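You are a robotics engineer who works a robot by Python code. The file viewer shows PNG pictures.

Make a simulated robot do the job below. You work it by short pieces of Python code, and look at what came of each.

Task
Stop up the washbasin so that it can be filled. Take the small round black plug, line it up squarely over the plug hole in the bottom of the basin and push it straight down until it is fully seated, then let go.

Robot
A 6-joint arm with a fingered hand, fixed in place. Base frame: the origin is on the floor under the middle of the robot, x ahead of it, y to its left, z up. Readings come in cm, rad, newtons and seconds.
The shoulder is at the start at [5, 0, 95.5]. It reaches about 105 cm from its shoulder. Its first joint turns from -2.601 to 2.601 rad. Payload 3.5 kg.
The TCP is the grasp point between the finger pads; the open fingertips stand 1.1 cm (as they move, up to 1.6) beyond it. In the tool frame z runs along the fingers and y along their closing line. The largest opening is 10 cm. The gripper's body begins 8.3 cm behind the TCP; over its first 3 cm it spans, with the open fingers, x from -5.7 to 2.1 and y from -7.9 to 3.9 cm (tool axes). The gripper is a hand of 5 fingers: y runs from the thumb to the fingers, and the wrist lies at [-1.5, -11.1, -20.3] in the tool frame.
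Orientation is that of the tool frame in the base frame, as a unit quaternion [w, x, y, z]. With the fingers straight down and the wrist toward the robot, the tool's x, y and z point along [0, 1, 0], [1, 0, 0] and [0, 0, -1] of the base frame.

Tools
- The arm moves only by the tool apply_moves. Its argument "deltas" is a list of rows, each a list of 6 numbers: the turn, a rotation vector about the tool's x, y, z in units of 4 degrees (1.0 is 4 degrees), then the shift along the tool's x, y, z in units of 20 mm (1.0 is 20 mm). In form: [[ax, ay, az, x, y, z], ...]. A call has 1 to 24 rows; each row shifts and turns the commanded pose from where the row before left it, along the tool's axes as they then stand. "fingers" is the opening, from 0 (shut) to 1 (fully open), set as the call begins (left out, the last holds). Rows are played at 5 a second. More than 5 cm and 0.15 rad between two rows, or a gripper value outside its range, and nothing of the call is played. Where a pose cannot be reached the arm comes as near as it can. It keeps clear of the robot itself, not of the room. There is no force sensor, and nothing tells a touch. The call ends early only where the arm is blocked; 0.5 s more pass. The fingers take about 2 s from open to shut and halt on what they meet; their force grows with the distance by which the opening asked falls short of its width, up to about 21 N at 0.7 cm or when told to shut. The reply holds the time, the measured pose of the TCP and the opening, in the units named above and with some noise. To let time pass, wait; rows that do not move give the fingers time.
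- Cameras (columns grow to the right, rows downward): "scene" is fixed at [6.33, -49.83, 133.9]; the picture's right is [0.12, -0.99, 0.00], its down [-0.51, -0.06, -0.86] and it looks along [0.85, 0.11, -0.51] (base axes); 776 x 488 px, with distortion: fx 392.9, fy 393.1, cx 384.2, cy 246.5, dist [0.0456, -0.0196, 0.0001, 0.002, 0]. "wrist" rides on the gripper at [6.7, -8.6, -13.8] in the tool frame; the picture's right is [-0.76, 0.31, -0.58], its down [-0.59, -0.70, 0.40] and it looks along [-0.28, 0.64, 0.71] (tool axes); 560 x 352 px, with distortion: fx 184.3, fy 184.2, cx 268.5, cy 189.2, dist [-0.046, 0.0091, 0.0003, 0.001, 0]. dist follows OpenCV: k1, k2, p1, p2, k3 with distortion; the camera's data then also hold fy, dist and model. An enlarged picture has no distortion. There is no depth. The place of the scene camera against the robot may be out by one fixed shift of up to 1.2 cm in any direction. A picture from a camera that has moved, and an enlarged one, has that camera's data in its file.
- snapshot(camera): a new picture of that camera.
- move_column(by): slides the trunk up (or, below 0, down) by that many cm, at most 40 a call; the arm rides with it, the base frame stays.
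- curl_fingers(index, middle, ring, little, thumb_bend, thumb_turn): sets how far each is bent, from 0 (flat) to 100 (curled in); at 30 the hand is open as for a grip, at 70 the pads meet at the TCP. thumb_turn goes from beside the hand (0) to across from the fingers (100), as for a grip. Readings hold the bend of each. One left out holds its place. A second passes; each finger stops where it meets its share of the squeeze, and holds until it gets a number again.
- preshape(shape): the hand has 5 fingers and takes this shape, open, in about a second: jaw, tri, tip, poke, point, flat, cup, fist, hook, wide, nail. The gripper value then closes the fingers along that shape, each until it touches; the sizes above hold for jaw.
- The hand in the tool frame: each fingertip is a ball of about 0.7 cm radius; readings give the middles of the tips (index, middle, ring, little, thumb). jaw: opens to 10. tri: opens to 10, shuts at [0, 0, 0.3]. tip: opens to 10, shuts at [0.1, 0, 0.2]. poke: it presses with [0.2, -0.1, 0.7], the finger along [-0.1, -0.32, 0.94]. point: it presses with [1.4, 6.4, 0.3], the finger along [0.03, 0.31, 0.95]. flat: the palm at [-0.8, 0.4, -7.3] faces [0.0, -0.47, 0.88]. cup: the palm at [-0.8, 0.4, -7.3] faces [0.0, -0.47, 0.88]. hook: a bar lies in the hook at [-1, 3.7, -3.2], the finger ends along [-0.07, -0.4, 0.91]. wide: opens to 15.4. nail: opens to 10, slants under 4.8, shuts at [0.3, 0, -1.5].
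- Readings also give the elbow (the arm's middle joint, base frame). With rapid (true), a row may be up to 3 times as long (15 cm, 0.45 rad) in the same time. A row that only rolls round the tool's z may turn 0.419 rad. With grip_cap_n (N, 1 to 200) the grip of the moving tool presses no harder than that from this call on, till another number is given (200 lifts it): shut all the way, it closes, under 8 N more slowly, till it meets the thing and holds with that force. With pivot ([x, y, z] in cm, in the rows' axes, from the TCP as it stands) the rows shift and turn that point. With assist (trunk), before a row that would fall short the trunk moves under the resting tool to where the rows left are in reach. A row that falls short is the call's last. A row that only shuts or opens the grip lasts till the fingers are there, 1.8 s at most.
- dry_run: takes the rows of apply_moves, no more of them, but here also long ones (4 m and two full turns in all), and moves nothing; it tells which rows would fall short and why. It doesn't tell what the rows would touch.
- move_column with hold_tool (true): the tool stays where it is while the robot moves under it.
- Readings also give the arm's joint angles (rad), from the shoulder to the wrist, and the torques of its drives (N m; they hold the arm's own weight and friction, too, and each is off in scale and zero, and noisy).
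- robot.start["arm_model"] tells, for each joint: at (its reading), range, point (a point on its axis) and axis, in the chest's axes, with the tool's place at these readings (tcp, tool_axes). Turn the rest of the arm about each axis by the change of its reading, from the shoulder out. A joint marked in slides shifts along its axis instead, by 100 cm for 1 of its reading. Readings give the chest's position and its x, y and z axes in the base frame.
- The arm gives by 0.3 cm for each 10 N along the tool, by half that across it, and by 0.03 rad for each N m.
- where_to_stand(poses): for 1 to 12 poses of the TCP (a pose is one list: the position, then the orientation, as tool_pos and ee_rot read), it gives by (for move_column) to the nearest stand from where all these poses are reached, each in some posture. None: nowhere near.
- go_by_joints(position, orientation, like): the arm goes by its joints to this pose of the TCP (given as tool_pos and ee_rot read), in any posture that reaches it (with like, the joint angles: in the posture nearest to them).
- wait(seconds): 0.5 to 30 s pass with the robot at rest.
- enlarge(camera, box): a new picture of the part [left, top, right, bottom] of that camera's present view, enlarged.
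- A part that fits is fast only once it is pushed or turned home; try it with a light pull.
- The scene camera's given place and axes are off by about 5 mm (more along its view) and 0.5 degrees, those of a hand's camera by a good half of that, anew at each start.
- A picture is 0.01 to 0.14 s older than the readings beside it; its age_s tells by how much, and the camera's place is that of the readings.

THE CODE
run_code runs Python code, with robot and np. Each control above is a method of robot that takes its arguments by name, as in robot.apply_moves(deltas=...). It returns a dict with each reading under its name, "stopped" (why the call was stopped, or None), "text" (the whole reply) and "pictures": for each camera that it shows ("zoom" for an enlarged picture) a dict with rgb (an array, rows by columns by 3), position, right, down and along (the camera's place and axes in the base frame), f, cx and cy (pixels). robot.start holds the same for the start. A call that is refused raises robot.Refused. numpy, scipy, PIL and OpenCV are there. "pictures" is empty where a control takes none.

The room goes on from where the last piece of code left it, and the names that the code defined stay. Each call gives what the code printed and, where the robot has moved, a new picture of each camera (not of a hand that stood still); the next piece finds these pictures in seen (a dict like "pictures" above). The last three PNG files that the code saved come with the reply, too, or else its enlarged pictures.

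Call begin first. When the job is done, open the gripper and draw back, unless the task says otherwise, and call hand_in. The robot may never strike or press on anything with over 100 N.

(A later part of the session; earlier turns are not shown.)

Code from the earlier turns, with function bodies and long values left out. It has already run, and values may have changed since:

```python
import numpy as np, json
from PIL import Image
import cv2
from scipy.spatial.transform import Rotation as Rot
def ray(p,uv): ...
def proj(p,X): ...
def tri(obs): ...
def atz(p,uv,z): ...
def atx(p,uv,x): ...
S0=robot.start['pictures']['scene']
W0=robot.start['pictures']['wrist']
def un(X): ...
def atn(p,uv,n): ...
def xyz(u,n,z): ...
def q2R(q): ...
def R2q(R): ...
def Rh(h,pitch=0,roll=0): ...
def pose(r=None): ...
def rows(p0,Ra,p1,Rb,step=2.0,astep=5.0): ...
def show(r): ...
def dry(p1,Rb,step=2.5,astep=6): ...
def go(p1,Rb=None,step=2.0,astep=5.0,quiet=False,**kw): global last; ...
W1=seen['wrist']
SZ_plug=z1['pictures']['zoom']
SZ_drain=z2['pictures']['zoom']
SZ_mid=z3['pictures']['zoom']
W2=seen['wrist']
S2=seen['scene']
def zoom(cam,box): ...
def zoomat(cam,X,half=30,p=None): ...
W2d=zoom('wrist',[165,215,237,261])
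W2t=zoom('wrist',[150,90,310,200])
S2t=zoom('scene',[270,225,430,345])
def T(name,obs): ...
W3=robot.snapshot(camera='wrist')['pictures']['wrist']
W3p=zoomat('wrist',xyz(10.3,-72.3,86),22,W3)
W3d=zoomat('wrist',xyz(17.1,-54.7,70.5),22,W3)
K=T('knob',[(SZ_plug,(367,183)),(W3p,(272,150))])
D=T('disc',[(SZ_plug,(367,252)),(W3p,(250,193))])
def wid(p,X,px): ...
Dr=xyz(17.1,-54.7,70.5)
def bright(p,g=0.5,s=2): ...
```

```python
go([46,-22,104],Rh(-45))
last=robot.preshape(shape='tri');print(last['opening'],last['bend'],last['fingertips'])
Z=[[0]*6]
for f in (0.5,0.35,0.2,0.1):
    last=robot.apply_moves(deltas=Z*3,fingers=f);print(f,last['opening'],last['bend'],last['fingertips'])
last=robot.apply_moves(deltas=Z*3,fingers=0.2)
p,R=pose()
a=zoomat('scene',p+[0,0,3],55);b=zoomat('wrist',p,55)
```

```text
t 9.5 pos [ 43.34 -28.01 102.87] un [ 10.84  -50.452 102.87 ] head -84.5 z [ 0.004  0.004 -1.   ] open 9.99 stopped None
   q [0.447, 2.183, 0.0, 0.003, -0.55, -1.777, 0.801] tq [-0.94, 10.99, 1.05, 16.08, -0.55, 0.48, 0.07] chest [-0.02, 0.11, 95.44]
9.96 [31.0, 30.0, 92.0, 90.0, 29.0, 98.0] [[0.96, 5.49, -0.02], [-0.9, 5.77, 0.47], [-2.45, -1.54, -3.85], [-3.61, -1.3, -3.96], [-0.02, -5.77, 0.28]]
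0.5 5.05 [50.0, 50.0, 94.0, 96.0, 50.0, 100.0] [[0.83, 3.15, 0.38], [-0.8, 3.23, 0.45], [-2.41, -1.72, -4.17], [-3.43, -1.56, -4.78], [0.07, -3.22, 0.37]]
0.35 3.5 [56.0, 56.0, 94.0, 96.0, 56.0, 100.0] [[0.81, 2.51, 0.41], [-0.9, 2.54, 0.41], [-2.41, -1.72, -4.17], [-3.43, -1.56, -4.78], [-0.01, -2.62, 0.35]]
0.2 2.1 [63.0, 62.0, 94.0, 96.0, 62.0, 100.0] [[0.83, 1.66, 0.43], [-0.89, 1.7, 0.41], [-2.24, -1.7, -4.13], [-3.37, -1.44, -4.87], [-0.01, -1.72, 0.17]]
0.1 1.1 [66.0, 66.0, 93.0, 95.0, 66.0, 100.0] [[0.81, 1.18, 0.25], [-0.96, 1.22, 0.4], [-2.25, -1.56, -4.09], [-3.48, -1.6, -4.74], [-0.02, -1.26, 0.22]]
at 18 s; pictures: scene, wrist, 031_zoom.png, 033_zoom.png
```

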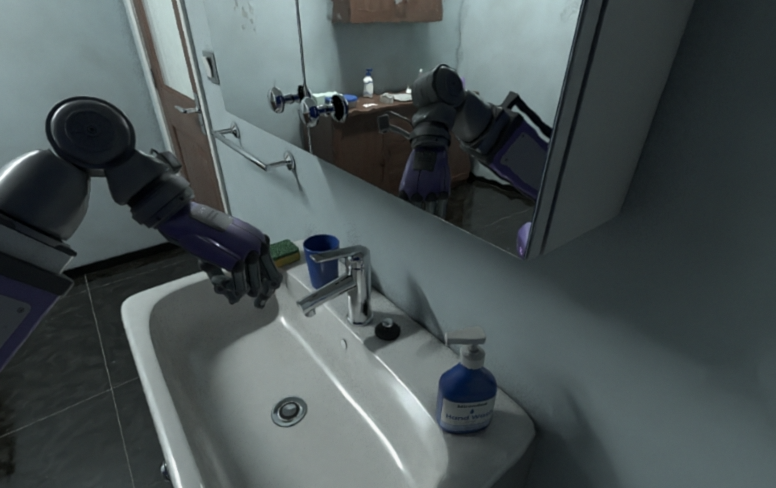

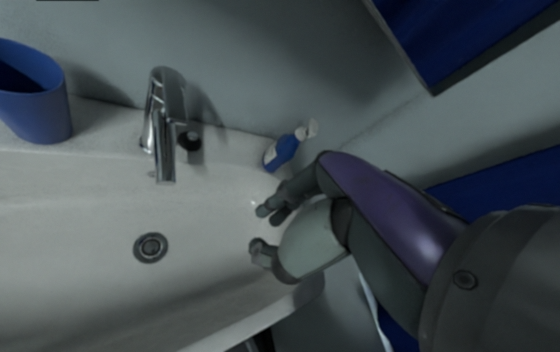

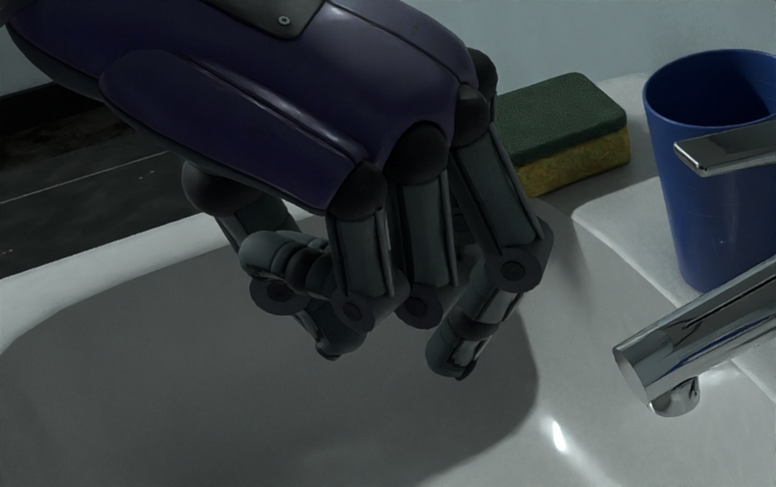

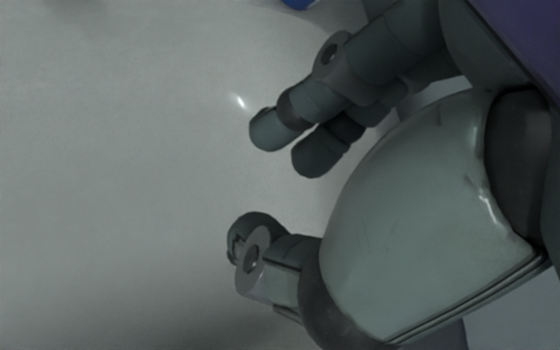

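```python
from scipy.optimize import least_squares
AM=robot.start['arm_model']
def fk(q,chest_z):
    p=np.array(AM['tcp'],float);R=np.array(AM['tool_axes'],float).T
    for i in range(6,-1,-1):
        ax=np.array(AM['axis'][i],float)
        if not ax.any(): continue
        ax/=np.linalg.norm(ax);dq=q[i]-AM['at'][i]
        if AM['slides'][i]: p=p+100*dq*ax
        else:
            Q=Rot.from_rotvec(ax*dq).as_matrix();c=np.array(AM['point'][i]);p=c+Q@(p-c);R=Q@R
    return p+np.array([0,0.13,chest_z]),R
def ik(p,R,cz,q0=None):
    q0=np.array(last['joint angles'] if q0 is None else q0,float);idx=[0,1,3,4,5,6]
    def f(v):
        q=np.zeros(7);q[idx]=v;pp,RR=fk(q,cz)
        return np.r_[(pp-p)/20,Rot.from_matrix(RR@R.T).as_rotvec()]
    s=least_squares(f,q0[idx]);q=np.zeros(7);q[idx]=s.x;return q
print(fk(last['joint angles'],last['chest position'][2])[0],last['tool_pos'])
p,R=pose()
X,e=tri([(a,(513,272)),(b,(352,118))]);print('mid pip?',R.T@(X-p),e)
for nm,pic,uv,xx in [('mid pip',a,(513,272),-1.8),('mid tip',a,(450,355),-0.9),('mid mcp',a,(468,110),-0.9),('ring pip',a,(420,310),-3.5),('lit pip',a,(352,310),-5),('idx pip',b,(332,55),2.0),('thumb ip',b,(252,258),1.0)]:
    o,d=ray(pic,uv);o=R.T@(o-p);d=R.T@d;print(nm,o+d*(xx-o[0])/d[0])
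for uv in [(385,0),(775,313)]: print('wall edge',un(atz(SZ_plug,uv,84.2)))
for uv in [(250,25),(559,93)]: print('wall edge',un(atz(W3p,uv,84.2)))
print('deck front',un(atz(SZ_plug,(165,345),84.1)))
print('plug bottom front',un(atz(SZ_plug,(367,330),84.2)))
for cz in (95.5,105,115,121):
    print(cz,'grasp',ik(np.array([58.9,-43.8,86.3]),Rh(-10),cz))
    for h in (-70,-45,-10,10): print('   drain',h,ik(np.array([50.8,-26.6,72.5]),Rh(h),cz),ik(np.array([50.8,-26.6,80.5]),Rh(h),cz)[3])
```

```text
[ 43.18  -27.893 102.921] [43.33, -28.02, 102.87]
mid pip? [-0.417  2.725 -1.778] [0.827 0.827]
mid pip [-1.8    4.052 -3.431]
mid tip [-0.9    1.513  0.185]
mid mcp [-0.9    3.279 -7.899]
ring pip [-3.5    2.103 -3.429]
lit pip [-5.     1.079 -4.562]
idx pip [ 2.     0.768 -4.405]
thumb ip [ 1.    -3.722 -2.198]
wall edge [ 17.697 -78.747  84.2  ]
wall edge [  4.069 -78.71   84.2  ]
wall edge [  9.917 -78.862  84.2  ]
wall edge [  0.44  -78.931  84.2  ]
deck front [ 11.49  -67.763  84.1  ]
plug bottom front [  9.099 -71.403  84.2  ]
95.5 grasp [ 0.793  1.75   0.     0.139  0.379 -1.224 -0.652]
   drain -70 [ 0.39   1.508  0.    -0.039 -0.524 -1.099  0.976] -0.037216979746344026
   drain -45 [ 0.493  1.505  0.    -0.06  -0.226 -0.893  0.378] -0.05728016673791823
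   drain -10 [ 0.647  1.508  0.    -0.045  0.343 -0.946 -0.595] -0.04237701477614828
   drain 10 [ 0.707  1.511  0.    -0.016  0.539 -1.127 -1.022] -0.014307820216298742
105 grasp [ 0.793  1.596  0.     0.129  0.405 -1.081 -0.716]
   drain -70 [ 0.39   1.299  0.    -0.024 -0.594 -0.921  1.106] -0.03829172372213674
   drain -45 [ 0.493  1.286  0.    -0.043 -0.281 -0.681  0.455] -0.058405083868824204
   drain -10 [ 0.648  1.296  0.    -0.029  0.413 -0.749 -0.699] -0.043463777866685586
   drain 10 [ 0.707  1.312  0.    -0.001  0.602 -0.959 -1.147] -0.015329672655369412
115 grasp [ 0.793  1.433  0.     0.135  0.448 -0.933 -0.796]
   drain -70 [ 0.39   1.102  0.     0.013 -0.7   -0.764  1.265] -0.017825697918065042
   drain -45 [ 0.493  1.083  0.    -0.005 -0.381 -0.488  0.575] -0.037007666087162154
   drain -10 [ 0.648  1.097  0.     0.008  0.53  -0.572 -0.846] -0.022765366605803902
   drain 10 [ 0.708  1.123  0.     0.033  0.697 -0.808 -1.295] 0.004166618245121967
121 grasp [ 0.793  1.338  0.     0.146  0.483 -0.848 -0.851]
   drain -70 [ 0.391  0.999  0.     0.043 -0.778 -0.688  1.369] 0.004049749059419371
   drain -45 [ 0.494  0.978  0.     0.026 -0.473 -0.392  0.676] -0.014229653199020694
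   drain -10 [ 0.648  0.994  0.     0.038  0.626 -0.485 -0.958] -0.0006639023684323433
   drain 10 [ 0.708  1.023  0.     0.062  0.765 -0.733 -1.391] 0.025090435991262077
at 18 s; pictures: none, as the robot has not moved
```

```python
def segd(X,a,b):
    a=np.array(a,float);b=np.array(b,float);t=np.clip((X-a)@(b-a)/((b-a)@(b-a)),0,1);return np.linalg.norm(X-a-t*(b-a))
def boxd(X,lo,hi):
    d=np.maximum(np.maximum(np.array(lo)-X,X-np.array(hi)),0);return np.linalg.norm(d)
OBS={'tapbody':lambda X:segd(X,[17,-71.1,84],[17,-71.1,98.5])-2.3,
 'spout':lambda X:segd(X,[17.1,-71,95.3],[17.1,-60.2,92.3])-1.7,
 'lever':lambda X:segd(X,[17.1,-71,99.8],[17.2,-63.2,100.6])-1.2,
 'wall':lambda X:X[1]+78.8,
 'cab':lambda X:boxd(X,[-17,-80,117.1],[51,-64.2,190]),
 'knobs':lambda X:boxd(X,[11,-65,119],[23,-60,126]),
 'soap':lambda X:min(segd(X,[-9.3,-70.5,86],[-9.3,-70.5,93])-4.3,segd(X,[-9.3,-71,101],[-8,-66,101])-1.8),
 'cup':lambda X:segd(X,[31.3,-71.7,84],[31.3,-71.7,92])-4,
 'frontrim':lambda X:boxd(X,[-17,-39.5,60],[52,-34.5,84.2]),
 'deck':lambda X:boxd(X,[-17,-80,60],[52,-67,84.2])}
HAND={'itip':([.85,2.5,.4],.75),'mtip':([-.9,2.5,.4],.75),'ttip':([0,-2.6,.35],.75),'ipip':([1.3,4.5,-3.3],1),'mpip':([-.9,4.5,-3.3],1),
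 'imcp':([1.3,3.1,-7.6],1.1),'mmcp':([-.9,3.3,-7.9],1.1),'lmcp':([-4.8,2,-8],1.1),'lpip':([-4.3,1.1,-4.5],1),'rpip':([-2.8,2.1,-3.4],1),'tip_':([0,-4.4,-2.2],1.1),'thenar':([0.3,-4,-7],2.1),
 'palm':([-1.5,-.5,-10],3.8),'palm2':([-1.5,-4.5,-12.5],3.6),'cuff':([-1.5,-7.5,-15.5],4.2),'wrist':([-1.5,-11.1,-20.3],5.5),'cam':([6.9,-9.2,-14.5],3.0)}
def clear(p,R,cz,skip=()):
    pts={k:(p+R@np.array(c),r) for k,(c,r) in HAND.items()}
    w=pts['wrist'][0];sh=np.array([4.9,0,cz]);d=(sh-w)/np.linalg.norm(sh-w)
    for s,r in ((8,5.5),(14,7),(20,8),(28,9),(36,10)): pts['arm%d'%s]=(w+d*s,r)
    return sorted([(round(float(f(un(X))-r),1),k,o) for k,(X,r) in pts.items() for o,f in OBS.items() if (k,o) not in skip])
def check(wps,cz=None,start=None):
    cz=cz or last['chest position'][2];p0,Ra=start or pose();q=last['joint angles']
    for p1,Rb in wps:
        p1=np.array(p1,float);rv=Rot.from_matrix(Ra.T@Rb).as_rotvec();Q=[];best={}
        for t in np.linspace(0,1,13)[1:]:
            p=p0+t*(p1-p0);R=Ra@Rot.from_rotvec(rv*t).as_matrix();q=ik(p,R,cz,q);Q.append(q)
            for c,k,o in clear(p,R,cz)[:8]: best[k,o]=min(best.get((k,o),99),c)
        Q=np.array(Q);print('->',un(p1),'slide %.3f..%.3f q2 %.2f..%.2f q6 %.2f..%.2f'%(Q[:,3].min(),Q[:,3].max(),Q[:,1].min(),Q[:,1].max(),Q[:,5].min(),Q[:,5].max()),sorted([(c,k) for k,c in best.items()])[:6])
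        p0,Ra=p1,Rb
def go(p1,Rb=None,step=2.0,astep=5.0,quiet=False,**kw):
    global last
    p0,Ra=pose()
    if Rb is None: Rb=Ra
    p1=np.array(p1,float)
    rs=rows(p0,Ra,p1,Rb,step,astep)
    for i in range(0,len(rs),24):
        last=robot.apply_moves(deltas=rs[i:i+24],**kw)
        if last['stopped'] or 'short' in last['text']: print(last['text']);break
    if not quiet: show(last)
    if np.linalg.norm(pose()[0]-p1)>0.8: print(last['text']);raise RuntimeError('did not arrive')
    return last
H=-8
check([([54,-18,105],Rh(-75)),([54,-18,105],Rh(H)),(xyz(6,-57,101),Rh(H)),(xyz(6,-62,91),Rh(H)),(xyz(8,-70,90),Rh(H)),(xyz(10.67,-72.65,89.3),Rh(H)),(xyz(10.67,-72.65,86.4),Rh(H))])
```

```text
-> [ 25.456 -50.912 105.   ] slide 0.008..0.063 q2 2.15..2.18 q6 -1.80..-1.78 [(7.3, ('palm', 'knobs')), (7.7, ('imcp', 'knobs')), (7.9, ('mmcp', 'knobs')), (8.3, ('ipip', 'lever')), (8.5, ('itip', 'lever')), (9.3, ('mpip', 'lever'))]
-> [ 25.456 -50.912 105.   ] slide 0.028..0.056 q2 2.16..2.20 q6 -1.76..-1.55 [(5.7, ('palm', 'knobs')), (6.5, ('lmcp', 'knobs')), (7.5, ('mmcp', 'knobs')), (7.8, ('imcp', 'knobs')), (8.3, ('palm2', 'knobs')), (8.6, ('lmcp', 'cab'))]
-> [  6. -57. 101.] slide 0.029..0.047 q2 2.08..2.18 q6 -1.58..-1.57 [(4.3, ('palm', 'knobs')), (4.8, ('mpip', 'lever')), (4.9, ('mtip', 'lever')), (5.1, ('ipip', 'lever')), (5.3, ('palm', 'cab')), (5.4, ('itip', 'lever'))]
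-> [  6. -62.  91.] slide 0.046..0.053 q2 1.87..2.07 q6 -1.57..-1.39 [(4.7, ('ipip', 'spout')), (5.4, ('ipip', 'lever')), (5.6, ('palm', 'cab')), (6.0, ('imcp', 'lever')), (6.1, ('mtip', 'deck')), (6.2, ('wrist', 'cab'))]
-> [  8. -70.  90.] slide 0.059..0.125 q2 1.82..1.87 q6 -1.38..-1.32 [(1.6, ('wrist', 'cab')), (2.2, ('ipip', 'tapbody')), (2.7, ('imcp', 'tapbody')), (3.2, ('lmcp', 'wall')), (3.3, ('ipip', 'spout')), (3.7, ('mpip', 'wall'))]
-> [ 10.67 -72.65  89.3 ] slide 0.127..0.148 q2 1.80..1.82 q6 -1.32..-1.28 [(0.6, ('lmcp', 'wall')), (1.0, ('mpip', 'wall')), (1.3, ('imcp', 'tapbody')), (1.6, ('ipip', 'tapbody')), (1.6, ('wrist', 'cab')), (1.7, ('lpip', 'wall'))]
-> [ 10.67 -72.65  86.4 ] slide 0.142..0.148 q2 1.75..1.79 q6 -1.28..-1.24 [(0.6, ('lmcp', 'wall')), (1.0, ('itip', 'deck')), (1.0, ('mpip', 'wall')), (1.0, ('mtip', 'deck')), (1.1, ('ttip', 'deck')), (1.3, ('imcp', 'tapbody'))]
at 18 s; pictures: none, as the robot has not moved
```

```python
go([54,-18,105],Rh(-75),fingers=0.33)
go([54,-17,104],Rh(H))
go(xyz(5,-55,100),Rh(H))
go(xyz(6,-62,90.5),Rh(H))
p,R=pose()
a=zoomat('scene',p+[0,0,3],55);b=zoomat('wrist',p,55)
```

```text
t 20.6 pos [ 53.74 -17.95 105.01] un [ 25.307 -50.692 105.01 ] head -75.18 z [-0.007 -0.007 -1.   ] open 3.44 stopped None
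   q [0.168, 2.154, 0.0, 0.061, -0.606, -1.806, 0.89] tq [0.09, 12.0, 0.8, 16.13, -0.64, 0.45, 0.16] chest [-0.0, 0.13, 95.44]
t 24.2 pos [ 54.18 -17.12 103.97] un [ 26.205 -50.417 103.97 ] head -7.7 z [ 0.003  0.003 -1.   ] open 3.44 stopped None
   q [0.424, 2.176, 0.0, 0.024, 0.175, -1.548, -0.236] tq [-0.81, 10.79, 1.31, 16.05, 0.27, 0.83, 0.03] chest [-0.0, 0.12, 95.44]
t 27.3 pos [ 42.48 -35.42 100.02] un [  4.992 -55.084 100.02 ] head -7.7 z [ 0.003  0.003 -1.   ] open 3.44 stopped None
   q [0.935, 2.084, 0.0, 0.024, 0.45, -1.597, -0.674] tq [-1.68, 12.51, 1.39, 12.98, 0.45, 0.61, 0.15] chest [-0.03, 0.07, 95.44]
t 29.1 pos [ 48.06 -39.48  90.56] un [  6.067 -61.9    90.56 ] head -8.03 z [-0.001  0.002 -1.   ] open 3.44 stopped None
   q [0.892, 1.864, 0.0, 0.049, 0.429, -1.379, -0.726] tq [-0.74, 13.62, 1.64, 7.94, 0.5, 0.6, 0.07] chest [-0.02, 0.06, 95.44]
at 29 s; pictures: scene, wrist, 040_zoom.png, 042_zoom.png
```

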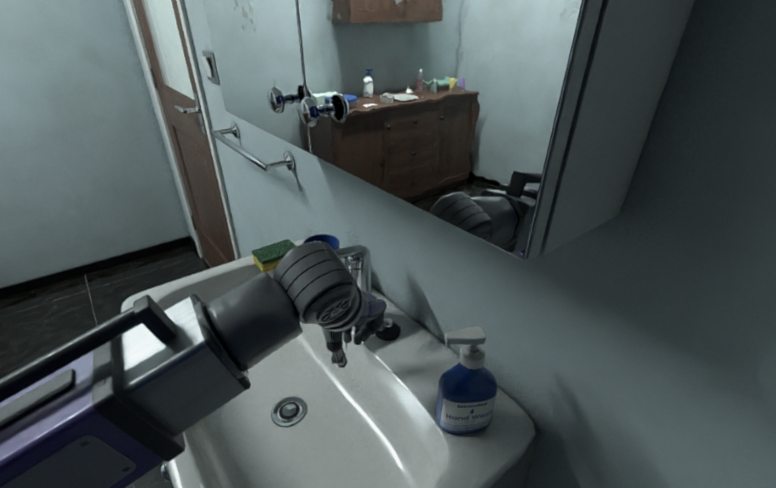

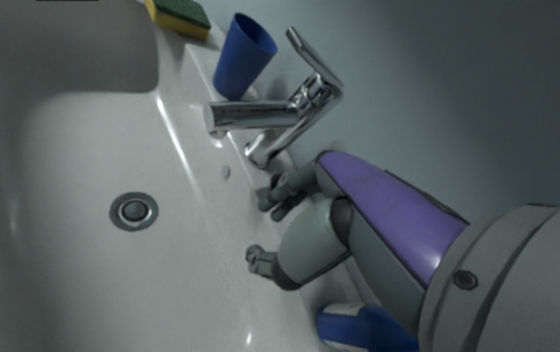

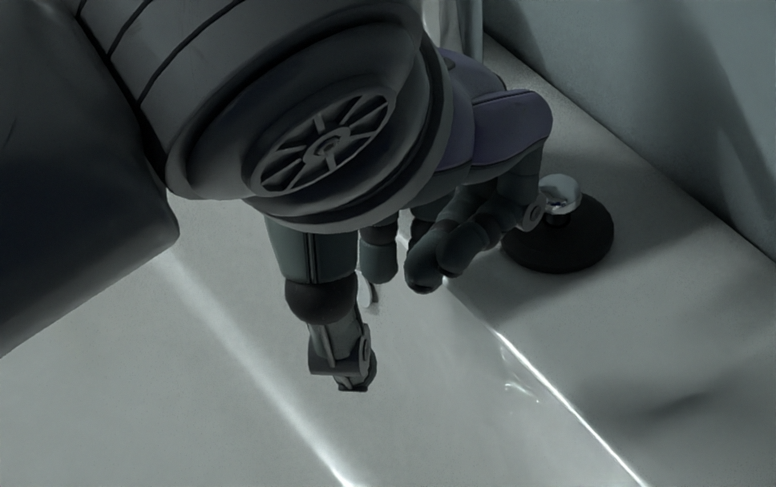

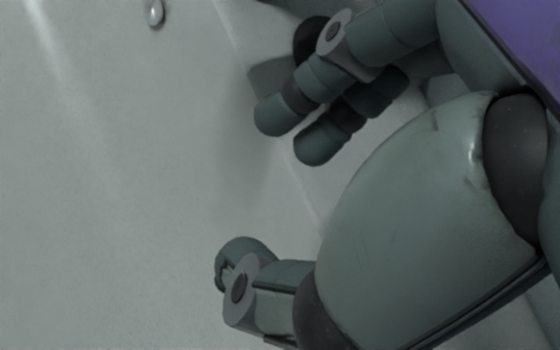

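```python
def ov(pic,spheres=(),circles=(),g=0.6,s=2,name='o.png'):
    im=np.ascontiguousarray(bright(pic,g,s))
    for X,r in spheres:
        uv=proj(pic,X)[0];dep=(np.array(X)-pic['position'])@pic['along']
        if dep<1: continue
        c=tuple(int(round(v)) for v in (uv+0.5)*s-0.5)
        cv2.circle(im,c,max(1,int(r*pic['f']/dep*s)),(255,255,0),1,cv2.LINE_AA);cv2.circle(im,c,2,(255,0,0),-1)
    for cc in circles:
        X,r=cc[:2];Rc=cc[2] if len(cc)>2 else np.eye(3)
        t=np.linspace(0,2*np.pi,49);P=np.array(X)+r*(np.stack([np.cos(t),np.sin(t),0*t],1)@Rc.T)
        uv=(proj(pic,P)+0.5)*s-0.5
        cv2.polylines(im,[np.round(uv*16).astype(np.int32)],False,(0,255,0),1,cv2.LINE_AA,4)
    Image.fromarray(im).save(name)
def tips(r=None):
    r=r or last;p,R=pose(r);return [(p+R@np.array(t),0.7) for t in r['fingertips']]
print(last['fingertips'])
ov(a,tips()+[(p+R@np.array(HAND[k][0]),HAND[k][1]) for k in ('lmcp','lpip','wrist','cuff','tip_')],name='a.png')
ov(b,tips()+[(p+R@np.array(HAND[k][0]),HAND[k][1]) for k in ('ipip','mpip','tip_','imcp')],name='b.png')
W4=seen['wrist'];P4=pose()
W4d=zoomat('wrist',xyz(17.1,-54.7,70.5),26,W4)
```

```text
[[0.82, 2.37, 0.45], [-0.93, 2.35, 0.42], [-2.3, -1.6, -4.01], [-3.48, -1.6, -4.74], [0.01, -2.48, 0.21]]
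at 29 s; pictures: a.png, b.png
```

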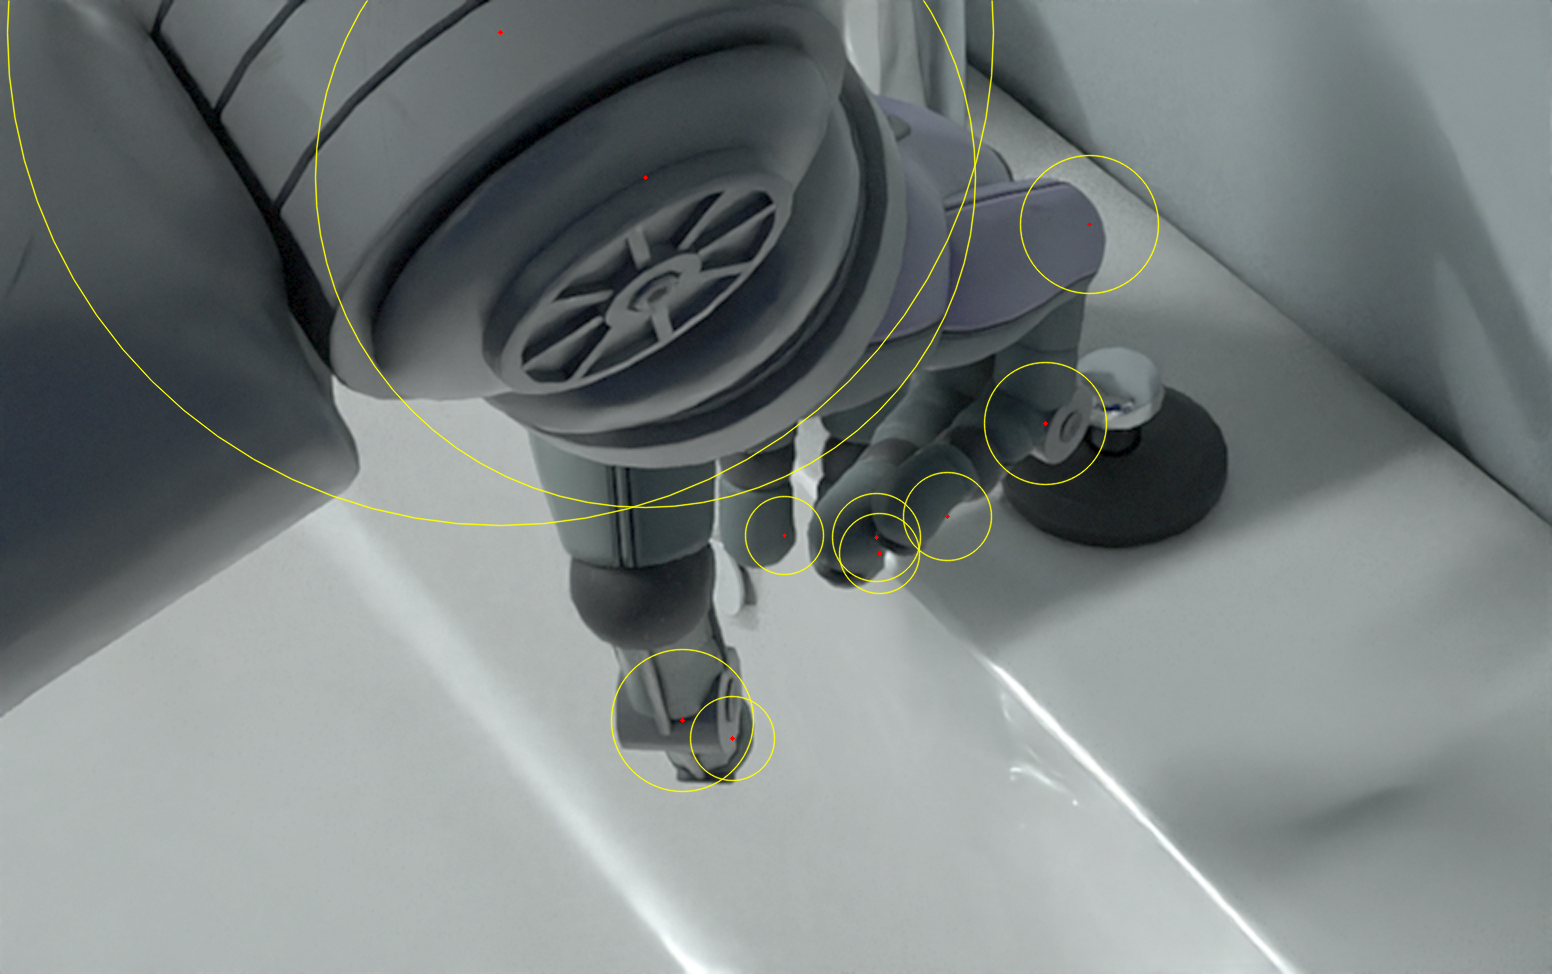

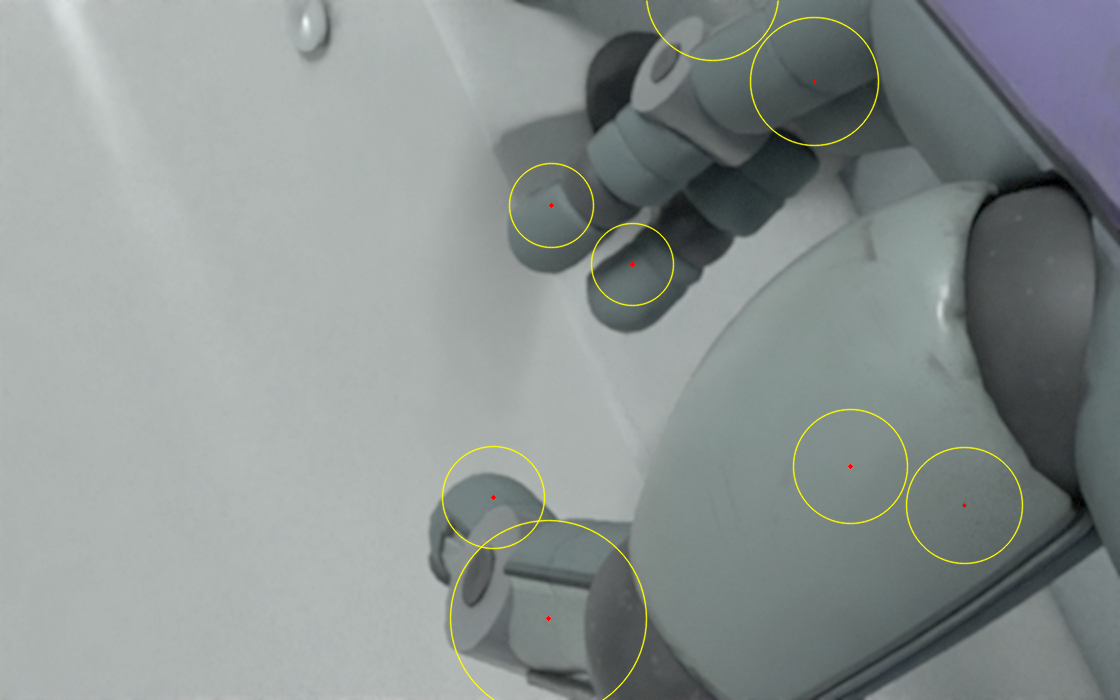

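```python
from scipy.ndimage import map_coordinates,gaussian_filter
def ring_pts(pic,C,r0=1.5,r1=2.3,n=48):
    g=gaussian_filter(pic['rgb'].astype(float).mean(2),0.8);out=[]
    for t in np.linspace(0,2*np.pi,n,endpoint=False):
        rr=np.linspace(r0,r1,120);P=np.array(C)+np.outer(rr,[np.cos(t),np.sin(t),0]);uv=proj(pic,P)
        v=map_coordinates(g,[uv[:,1],uv[:,0]],order=1);dv=np.gradient(v)
        dark=np.minimum.accumulate(v)
        i0=np.argmin(v[:50]);lo=np.median(v[max(0,i0-5):i0+15])
        j=[k for k in range(i0,119) if v[k]>lo+28]
        if not j: continue
        k=j[0];k=max(0,k-8)+np.argmax(dv[max(0,k-8):k+8]);out.append(uv[k])
    return np.array(out)
RP={}
ims=[]
for nm,pic,c in [('S',SZ_drain,(384,251)),('W2',W2d,(289,174)),('W3',W3d,(297,168)),('W4',W4d,None)]:
    if c is None:
        g=pic['rgb'].mean(2);m=(gaussian_filter(g,1.5)<np.percentile(g,2.5)+6);ys,xs=np.nonzero(m);c=(np.median(xs),np.median(ys));print(c)
    C=atz(pic,c,70.6)
    for it in range(2):
        pts=ring_pts(pic,C);P=np.array([atz(pic,q,70.6) for q in pts])
        s=least_squares(lambda v:np.linalg.norm(P[:,:2]-v[:2],axis=1)-v[2],[C[0],C[1],1.9],loss='cauchy',f_scale=0.03);C=np.r_[s.x[:2],70.6]
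    keep=np.abs(s.fun)<0.08;RP[nm]=(pic,pts[keep]);print(nm,s.x,keep.sum(),s.fun[keep].std())
    im=np.ascontiguousarray(bright(pic,0.7,1))
    for q in pts[keep]: cv2.circle(im,(int(round(q[0])),int(round(q[1]))),1,(255,0,0),-1)
    ims.append(cv2.resize(im,(700,440)))
Image.fromarray(np.vstack([np.hstack(ims[:2]),np.hstack(ims[2:])])).save('a.png')
```

```text
S [ 50.871 -26.635   1.865] 48 0.013488765951530408
W2 [ 50.764 -26.605   1.862] 48 0.007720276223955713
W3 [ 50.654 -26.827   1.863] 48 0.008740875017420118
(np.float64(288.0), np.float64(215.0))
W4 [ 50.434 -27.231   1.864] 36 0.011831744365737383
at 29 s; pictures: a.png
```

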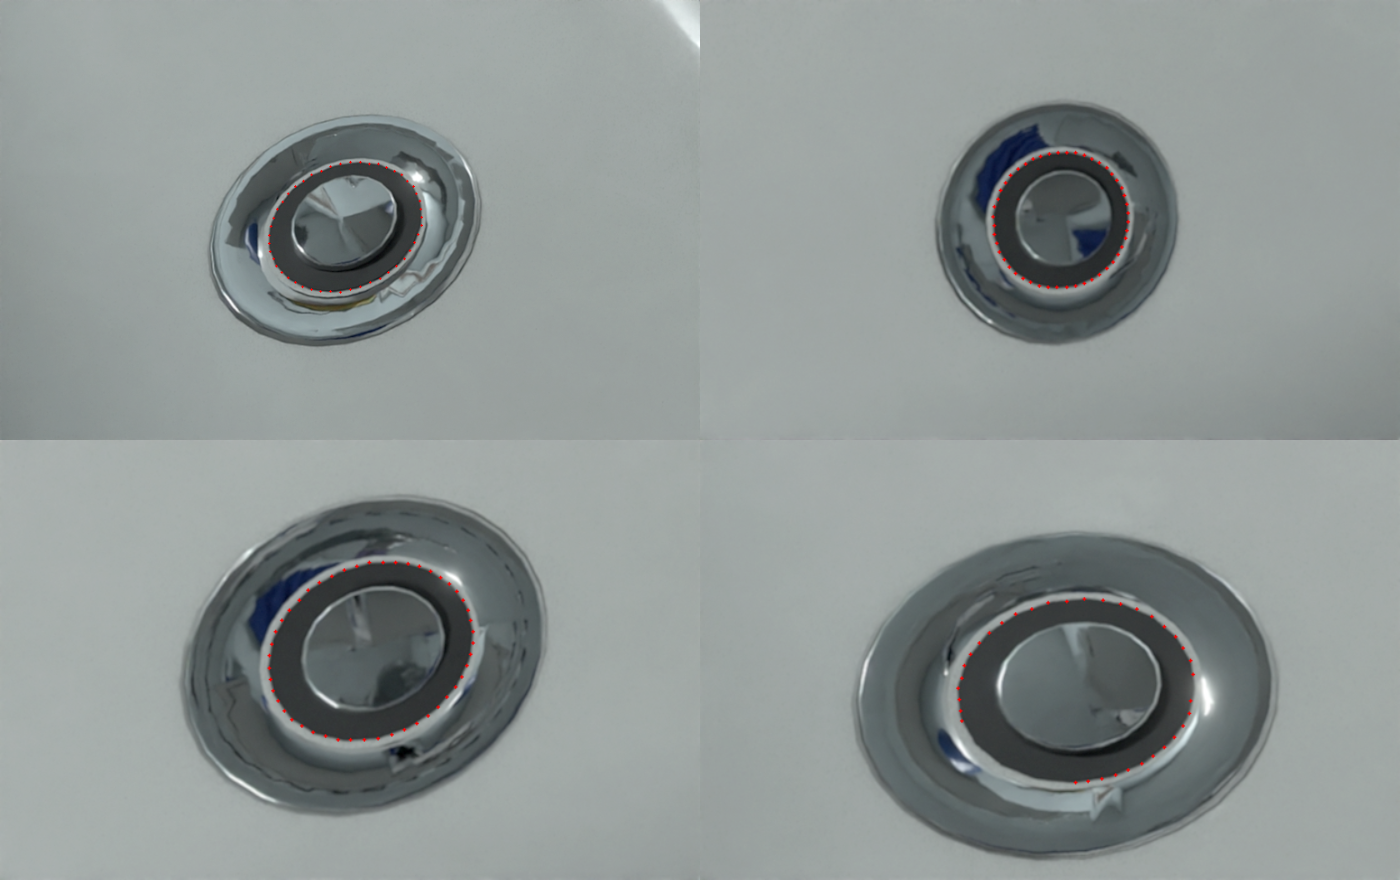

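```python
rs=[robot.wait(seconds=0.5) for i in range(4)]
last=rs[-1]
print(np.array([r['tool_pos'] for r in rs]),np.array([r['ee_rot'] for r in rs]))
FT=np.mean([r['fingertips'] for r in rs],0);print(FT,np.std([r['fingertips'] for r in rs],0).mean())
p,R=pose()
a4=zoomat('scene',p+[0,0,0],27);b4=zoomat('wrist',p+R@[0,0,0.3],40)
W4o=zoomat('wrist',xyz(17.1,-67.15,79.8),25)
def grid(pic,name,g=0.55,s=2,stepp=50):
    im=np.ascontiguousarray(bright(pic,g,s))
    for x in range(0,pic['rgb'].shape[1],stepp):
        for y in range(0,pic['rgb'].shape[0],stepp):
            cv2.drawMarker(im,(int((x+.5)*s),int((y+.5)*s)),(255,255,0),cv2.MARKER_CROSS,5,1)
    Image.fromarray(im).save(name)
grid(a4,'a.png');grid(b4,'b.png');grid(W4o,'c.png')
```

```text
[[ 48.06 -39.48  90.58]
 [ 48.06 -39.48  90.58]
 [ 48.06 -39.47  90.58]
 [ 48.06 -39.47  90.58]] [[0.    0.755 0.655 0.   ]
 [0.    0.755 0.655 0.   ]
 [0.    0.755 0.655 0.   ]
 [0.    0.755 0.655 0.   ]]
[[ 0.82  2.37  0.45]
 [-0.93  2.35  0.42]
 [-2.3  -1.6  -4.01]
 [-3.48 -1.6  -4.74]
 [ 0.01 -2.48  0.21]] 0.0
at 31 s; pictures: scene, wrist, a.png, b.png, c.png
```

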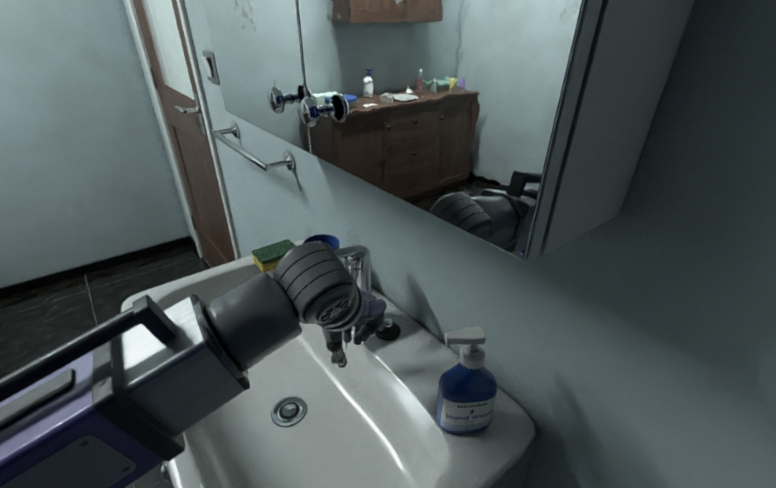

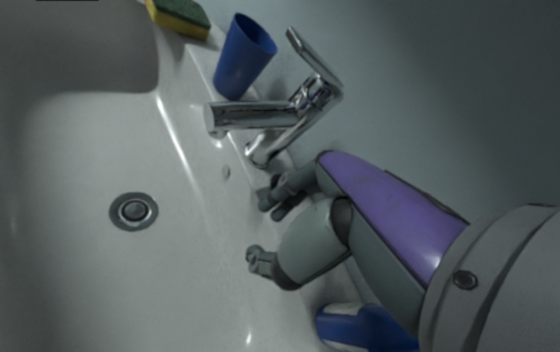

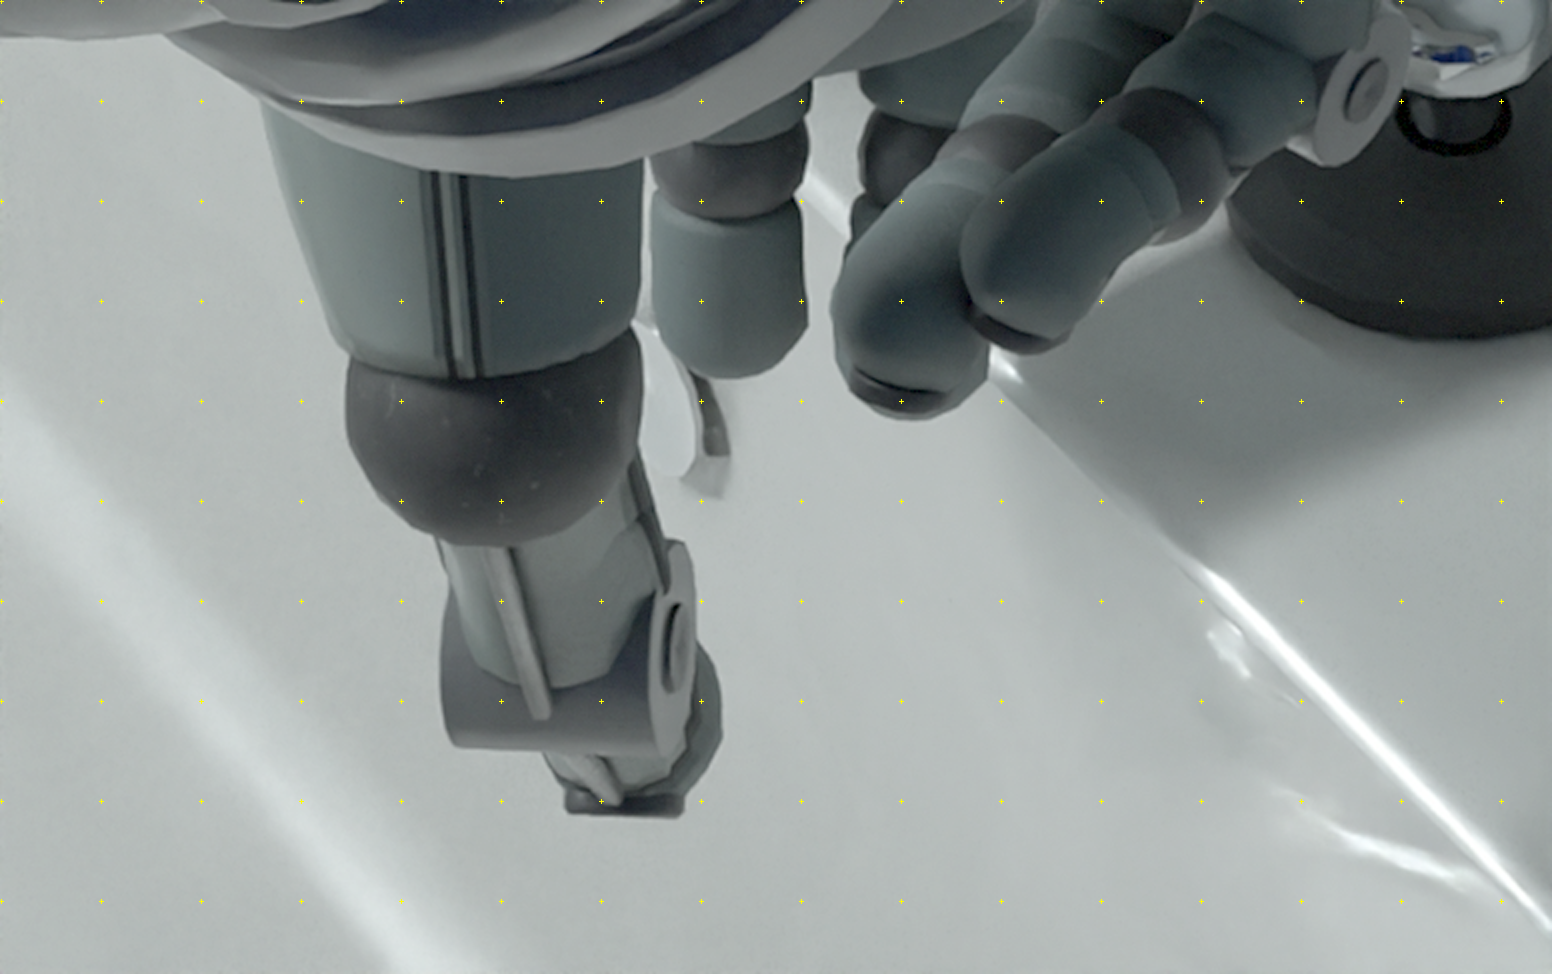

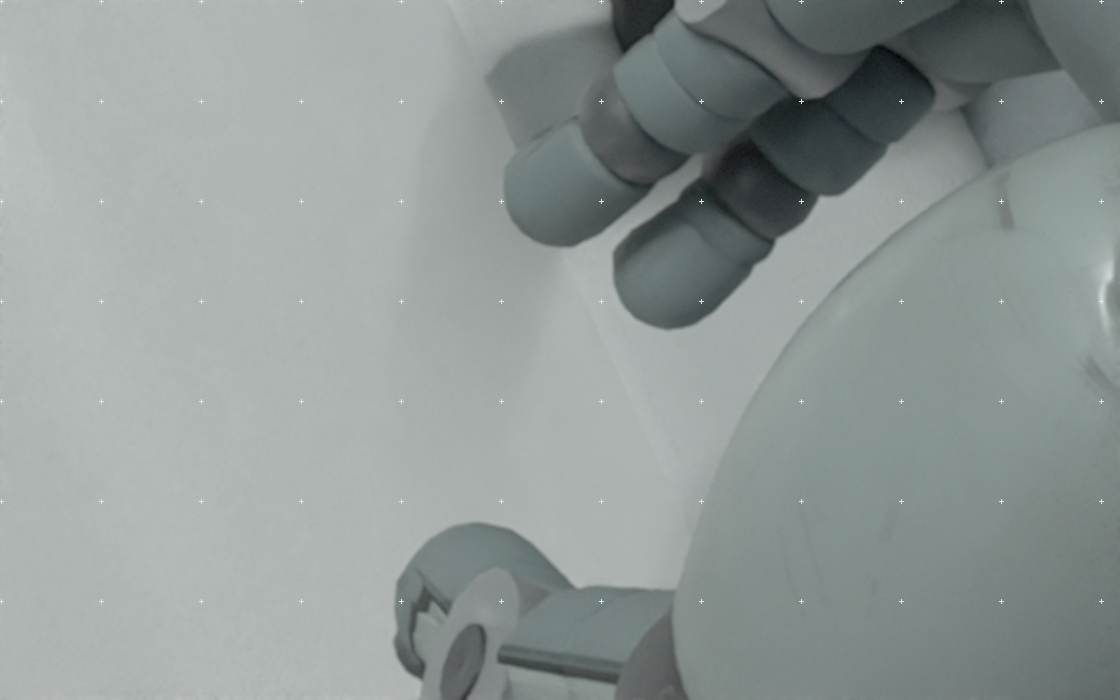

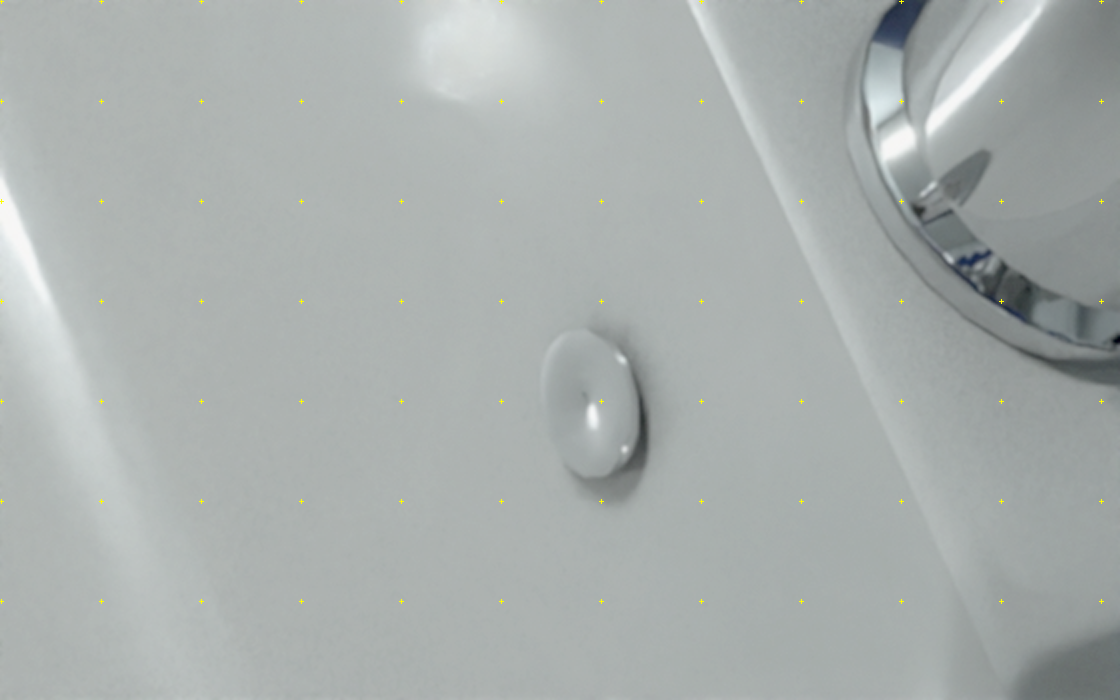

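```python
def corr(pic,v):
    Rc=np.stack([pic['right'],pic['down'],pic['along']],1)
    q=dict(pic);q['position']=np.array(pic['position'])+Rc@v[3:6];Rn=Rc@Rot.from_rotvec(v[:3]).as_matrix()
    q['right'],q['down'],q['along']=Rn.T;return q
def ringc(pic,pts=None,C0=None):
    if pts is None:
        C=C0
        for it in range(2):
            pts=ring_pts(pic,C);P=np.array([atz(pic,q,70.6) for q in pts])
            s=least_squares(lambda v:np.linalg.norm(P[:,:2]-v[:2],axis=1)-v[2],[C[0],C[1],1.9],loss='cauchy',f_scale=0.03);C=np.r_[s.x[:2],70.6]
    P=np.array([atz(pic,q,70.6) for q in pts])
    s=least_squares(lambda v:np.linalg.norm(P[:,:2]-v[:2],axis=1)-v[2],[50.7,-26.7,1.9],loss='cauchy',f_scale=0.03)
    return proj(pic,np.r_[s.x[:2],70.6])[0]
# (point, cam, pic, uv, sigma_cm)
OB=[('drain','s',SZ_drain,ringc(*RP['S']),.03)]+[('drain','w',RP[k][0],ringc(*RP[k]),.08) for k in ('W2','W3','W4')]
OB+=[('knob','s',SZ_plug,(367.5,183),.03),('knob','w',W3p,(271.5,149.5),.08),
 ('disc','s',SZ_plug,(367,252),.04),('disc','w',W3p,(250,193.5),.08),
 ('ovf','s',SZ_mid,(317,282),.1),('ovf','w',W2t,(202,287),.1),('ovf','w',W4o,(295,201),.08),
 ('lever','s',S2t,(238,136),.1),('lever','w',W2t,(353,185),.1),('spout','s',S2t,(186,335),.1),('spout','w',W2t,(298,313),.12),
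 ('rail','s',S0,(236,130),.5),('rail','w',W0,(289,92),.5),('cabL','s',S2,(225,111),.4),('cabL','w',W1,(286,50),.3),('cabR','s',S2,(527,258),.3),('cabR','w',W2,(418,112),.4),('cabR','w',W3,(431,95),.4)]
p,R=pose()
FIX=[(p+R@FT[0],'w',b4,(280.5,93),.07),(p+R@FT[1],'w',b4,(334.5,135),.07),(p+R@FT[4],'w',b4,(237.5,299.5),.09),
     (p+R@FT[0],'s',a4,(364,149.5),.08),(p+R@FT[4],'s',a4,(316.5,355.5),.12)]
def BA():
    global CW,CS,PT
    names=sorted({o[0] for o in OB});x0=np.r_[np.zeros(12),np.concatenate([tri([(o[2],o[3]) for o in OB if o[0]==n])[0] for n in names])]
    def f(x,verbose=False):
        c={'w':x[:6],'s':x[6:12]};P={n:x[12+3*i:15+3*i] for i,n in enumerate(names)}
        res=[x[:3]/0.006,x[3:6]/0.3,x[6:9]/0.009,x[9:12]/0.8]
        for n,cam,pic,uv,sg in OB+FIX:
            X=P[n] if isinstance(n,str) else n;q=corr(pic,c[cam]);dep=(X-q['position'])@q['along']
            e=(proj(q,X)[0]-np.array(uv))*dep/q['f'];res.append(e/sg)
            if verbose: print(n if isinstance(n,str) else 'fix',cam,e)
        return np.concatenate(res)
    s=least_squares(f,x0);f(s.x,True);CW=s.x[:6];CS=s.x[6:12];PT={n:s.x[12+3*i:15+3*i] for i,n in enumerate(names)}
    sd=np.sqrt(np.diag(np.linalg.inv(s.jac.T@s.jac)))
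    print('CW',CW,'CS',CS,'cost',s.cost)
    for i,n in enumerate(names): print(n,PT[n],un(PT[n]),sd[12+3*i:15+3*i])
BA()
```

```text
drain s [0.003 0.003]
drain w [ 0.06  -0.048]
drain w [-0.065  0.043]
drain w [-0.005 -0.008]
knob s [-0.001  0.001]
knob w [ 0.001 -0.008]
disc s [ 0.007 -0.009]
disc w [-0.004  0.044]
ovf s [-0.04   0.009]
ovf w [-0.015 -0.003]
ovf w [0.026 0.012]
lever s [ 0.009 -0.011]
lever w [-0.001  0.014]
spout s [-0.015  0.012]
spout w [-0.    -0.029]
rail s [ 0.054 -0.182]
rail w [-0.16   0.097]
cabL s [ 0.016 -0.118]
cabL w [-0.044  0.046]
cabR s [ 0.025 -0.062]
cabR w [0.209 0.215]
cabR w [-0.242 -0.115]
fix w [-0.017 -0.013]
fix w [ 0.024 -0.03 ]
fix w [ 0.005 -0.016]
fix s [0.025 0.026]
fix s [-0.094 -0.029]
CW [-0.001 -0.002 -0.004  0.083 -0.43   0.067] CS [ 0.001  0.004 -0.004  0.272 -0.126 -1.069] cost 5.298269960021201
cabL [ 81.851  -9.192 117.394] [ 51.378 -64.377 117.394] [0.612 0.308 0.312]
cabR [ 33.831 -58.451 117.456] [-17.409 -65.253 117.456] [0.338 0.322 0.251]
disc [ 59.309 -44.384  84.278] [ 10.554 -73.322  84.278] [0.124 0.082 0.179]
drain [ 50.835 -27.052  70.31 ] [ 16.817 -55.074  70.31 ] [0.077 0.095 0.215]
knob [ 59.277 -44.372  86.334] [ 10.539 -73.291  86.334] [0.124 0.078 0.164]
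lever [ 56.788 -32.584 100.654] [ 17.115 -63.195 100.654] [0.109 0.12  0.13 ]
ovf [ 59.792 -35.825  79.526] [ 16.948 -67.611  79.526] [0.106 0.073 0.184]
rail [124.184  11.16  102.264] [ 95.702 -79.92  102.264] [1.557 0.488 0.707]
spout [ 54.309 -30.345  92.381] [ 16.945 -59.859  92.381] [0.11  0.107 0.142]
at 31 s; pictures: none, as the robot has not moved
```

```python
KN=PT['knob'].copy()
off=np.array([-0.1,-0.55,-0.15])
OBS0=dict(OBS);OBS={k:(lambda X,f=f:f(X-off)) for k,f in OBS0.items()};OBS['cab']=OBS0['cab']
HAND['lmcp']=([-4.6,1.5,-8],1.0);HAND['ipip']=([1.2,3.6,-3.4],1.0);HAND['mpip']=([-.9,4.2,-3.4],1.0)
hov=KN+[0,0,2.5]-Rh(H)@[0,0.1,0]
check([(xyz(8,-70,89.6),Rh(H)),(hov,Rh(H)),(hov-[0,0,2.7],Rh(H))])
go(xyz(8,-70,89.6),Rh(H),step=1.2)
W5=robot.snapshot(camera='wrist')['pictures']['wrist'];W5p=zoomat('wrist',KN-[0,0,1],36,corr(W5,CW))
go(hov,Rh(H),step=0.7)
p,R=pose()
a=zoomat('scene',p-[0,0,1],32);b=zoomat('wrist',p-[0,0,1.5],42)
def plugc(K): return [(K+[0,0,-0.22],1.0),(K+[0,0,0.25],0.95),(K+[0,0,-2.27],2.3),(K+[0,0,-1.83],2.3)]
ov(corr(a,CS),tips(),plugc(KN),name='a.png');ov(corr(b,CW),tips(),plugc(KN),name='b.png');ov(corr(W5p,CW),[],plugc(KN),name='c.png')
```

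```text
-> [  8.  -70.   89.6] slide 0.056..0.124 q2 1.81..1.86 q6 -1.37..-1.31 [(2.0, ('wrist', 'cab')), (2.5, ('ipip', 'tapbody')), (2.6, ('imcp', 'tapbody')), (3.6, ('imcp', 'spout')), (3.6, ('ipip', 'spout')), (3.7, ('itip', 'tapbody'))]
-> [ 10.479 -73.211  88.834] slide 0.126..0.153 q2 1.79..1.81 q6 -1.31..-1.27 [(1.2, ('lmcp', 'wall')), (1.2, ('mpip', 'wall')), (1.4, ('imcp', 'tapbody')), (1.6, ('ipip', 'tapbody')), (1.7, ('lpip', 'wall')), (1.8, ('palm', 'wall'))]
-> [ 10.479 -73.211  86.134] slide 0.148..0.152 q2 1.75..1.78 q6 -1.27..-1.24 [(0.9, ('itip', 'deck')), (0.9, ('mtip', 'deck')), (1.0, ('ttip', 'deck')), (1.2, ('lmcp', 'wall')), (1.2, ('mpip', 'wall')), (1.4, ('imcp', 'tapbody'))]
t 33.0 pos [ 55.14 -44.04  89.39] un [  7.849 -70.131  89.39 ] head -8.03 z [-0.001  0.002 -1.   ] open 3.44 stopped None
   q [0.846, 1.812, 0.0, 0.124, 0.414, -1.312, -0.707] tq [-0.87, 14.46, 1.73, 7.11, 0.56, 0.69, 0.19] chest [0.07, -0.06, 95.49]
t 34.7 pos [ 59.18 -44.27  88.97] un [ 10.543 -73.15   88.97 ] head -8.03 z [-0.001  0.002 -1.   ] open 3.44 stopped None
   q [0.799, 1.791, 0.0, 0.15, 0.393, -1.276, -0.672] tq [-0.67, 16.0, 1.33, 6.44, 0.59, 0.66, 0.04] chest [0.09, -0.06, 95.49]
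at 35 s; pictures: scene, wrist, a.png, b.png, c.png
```

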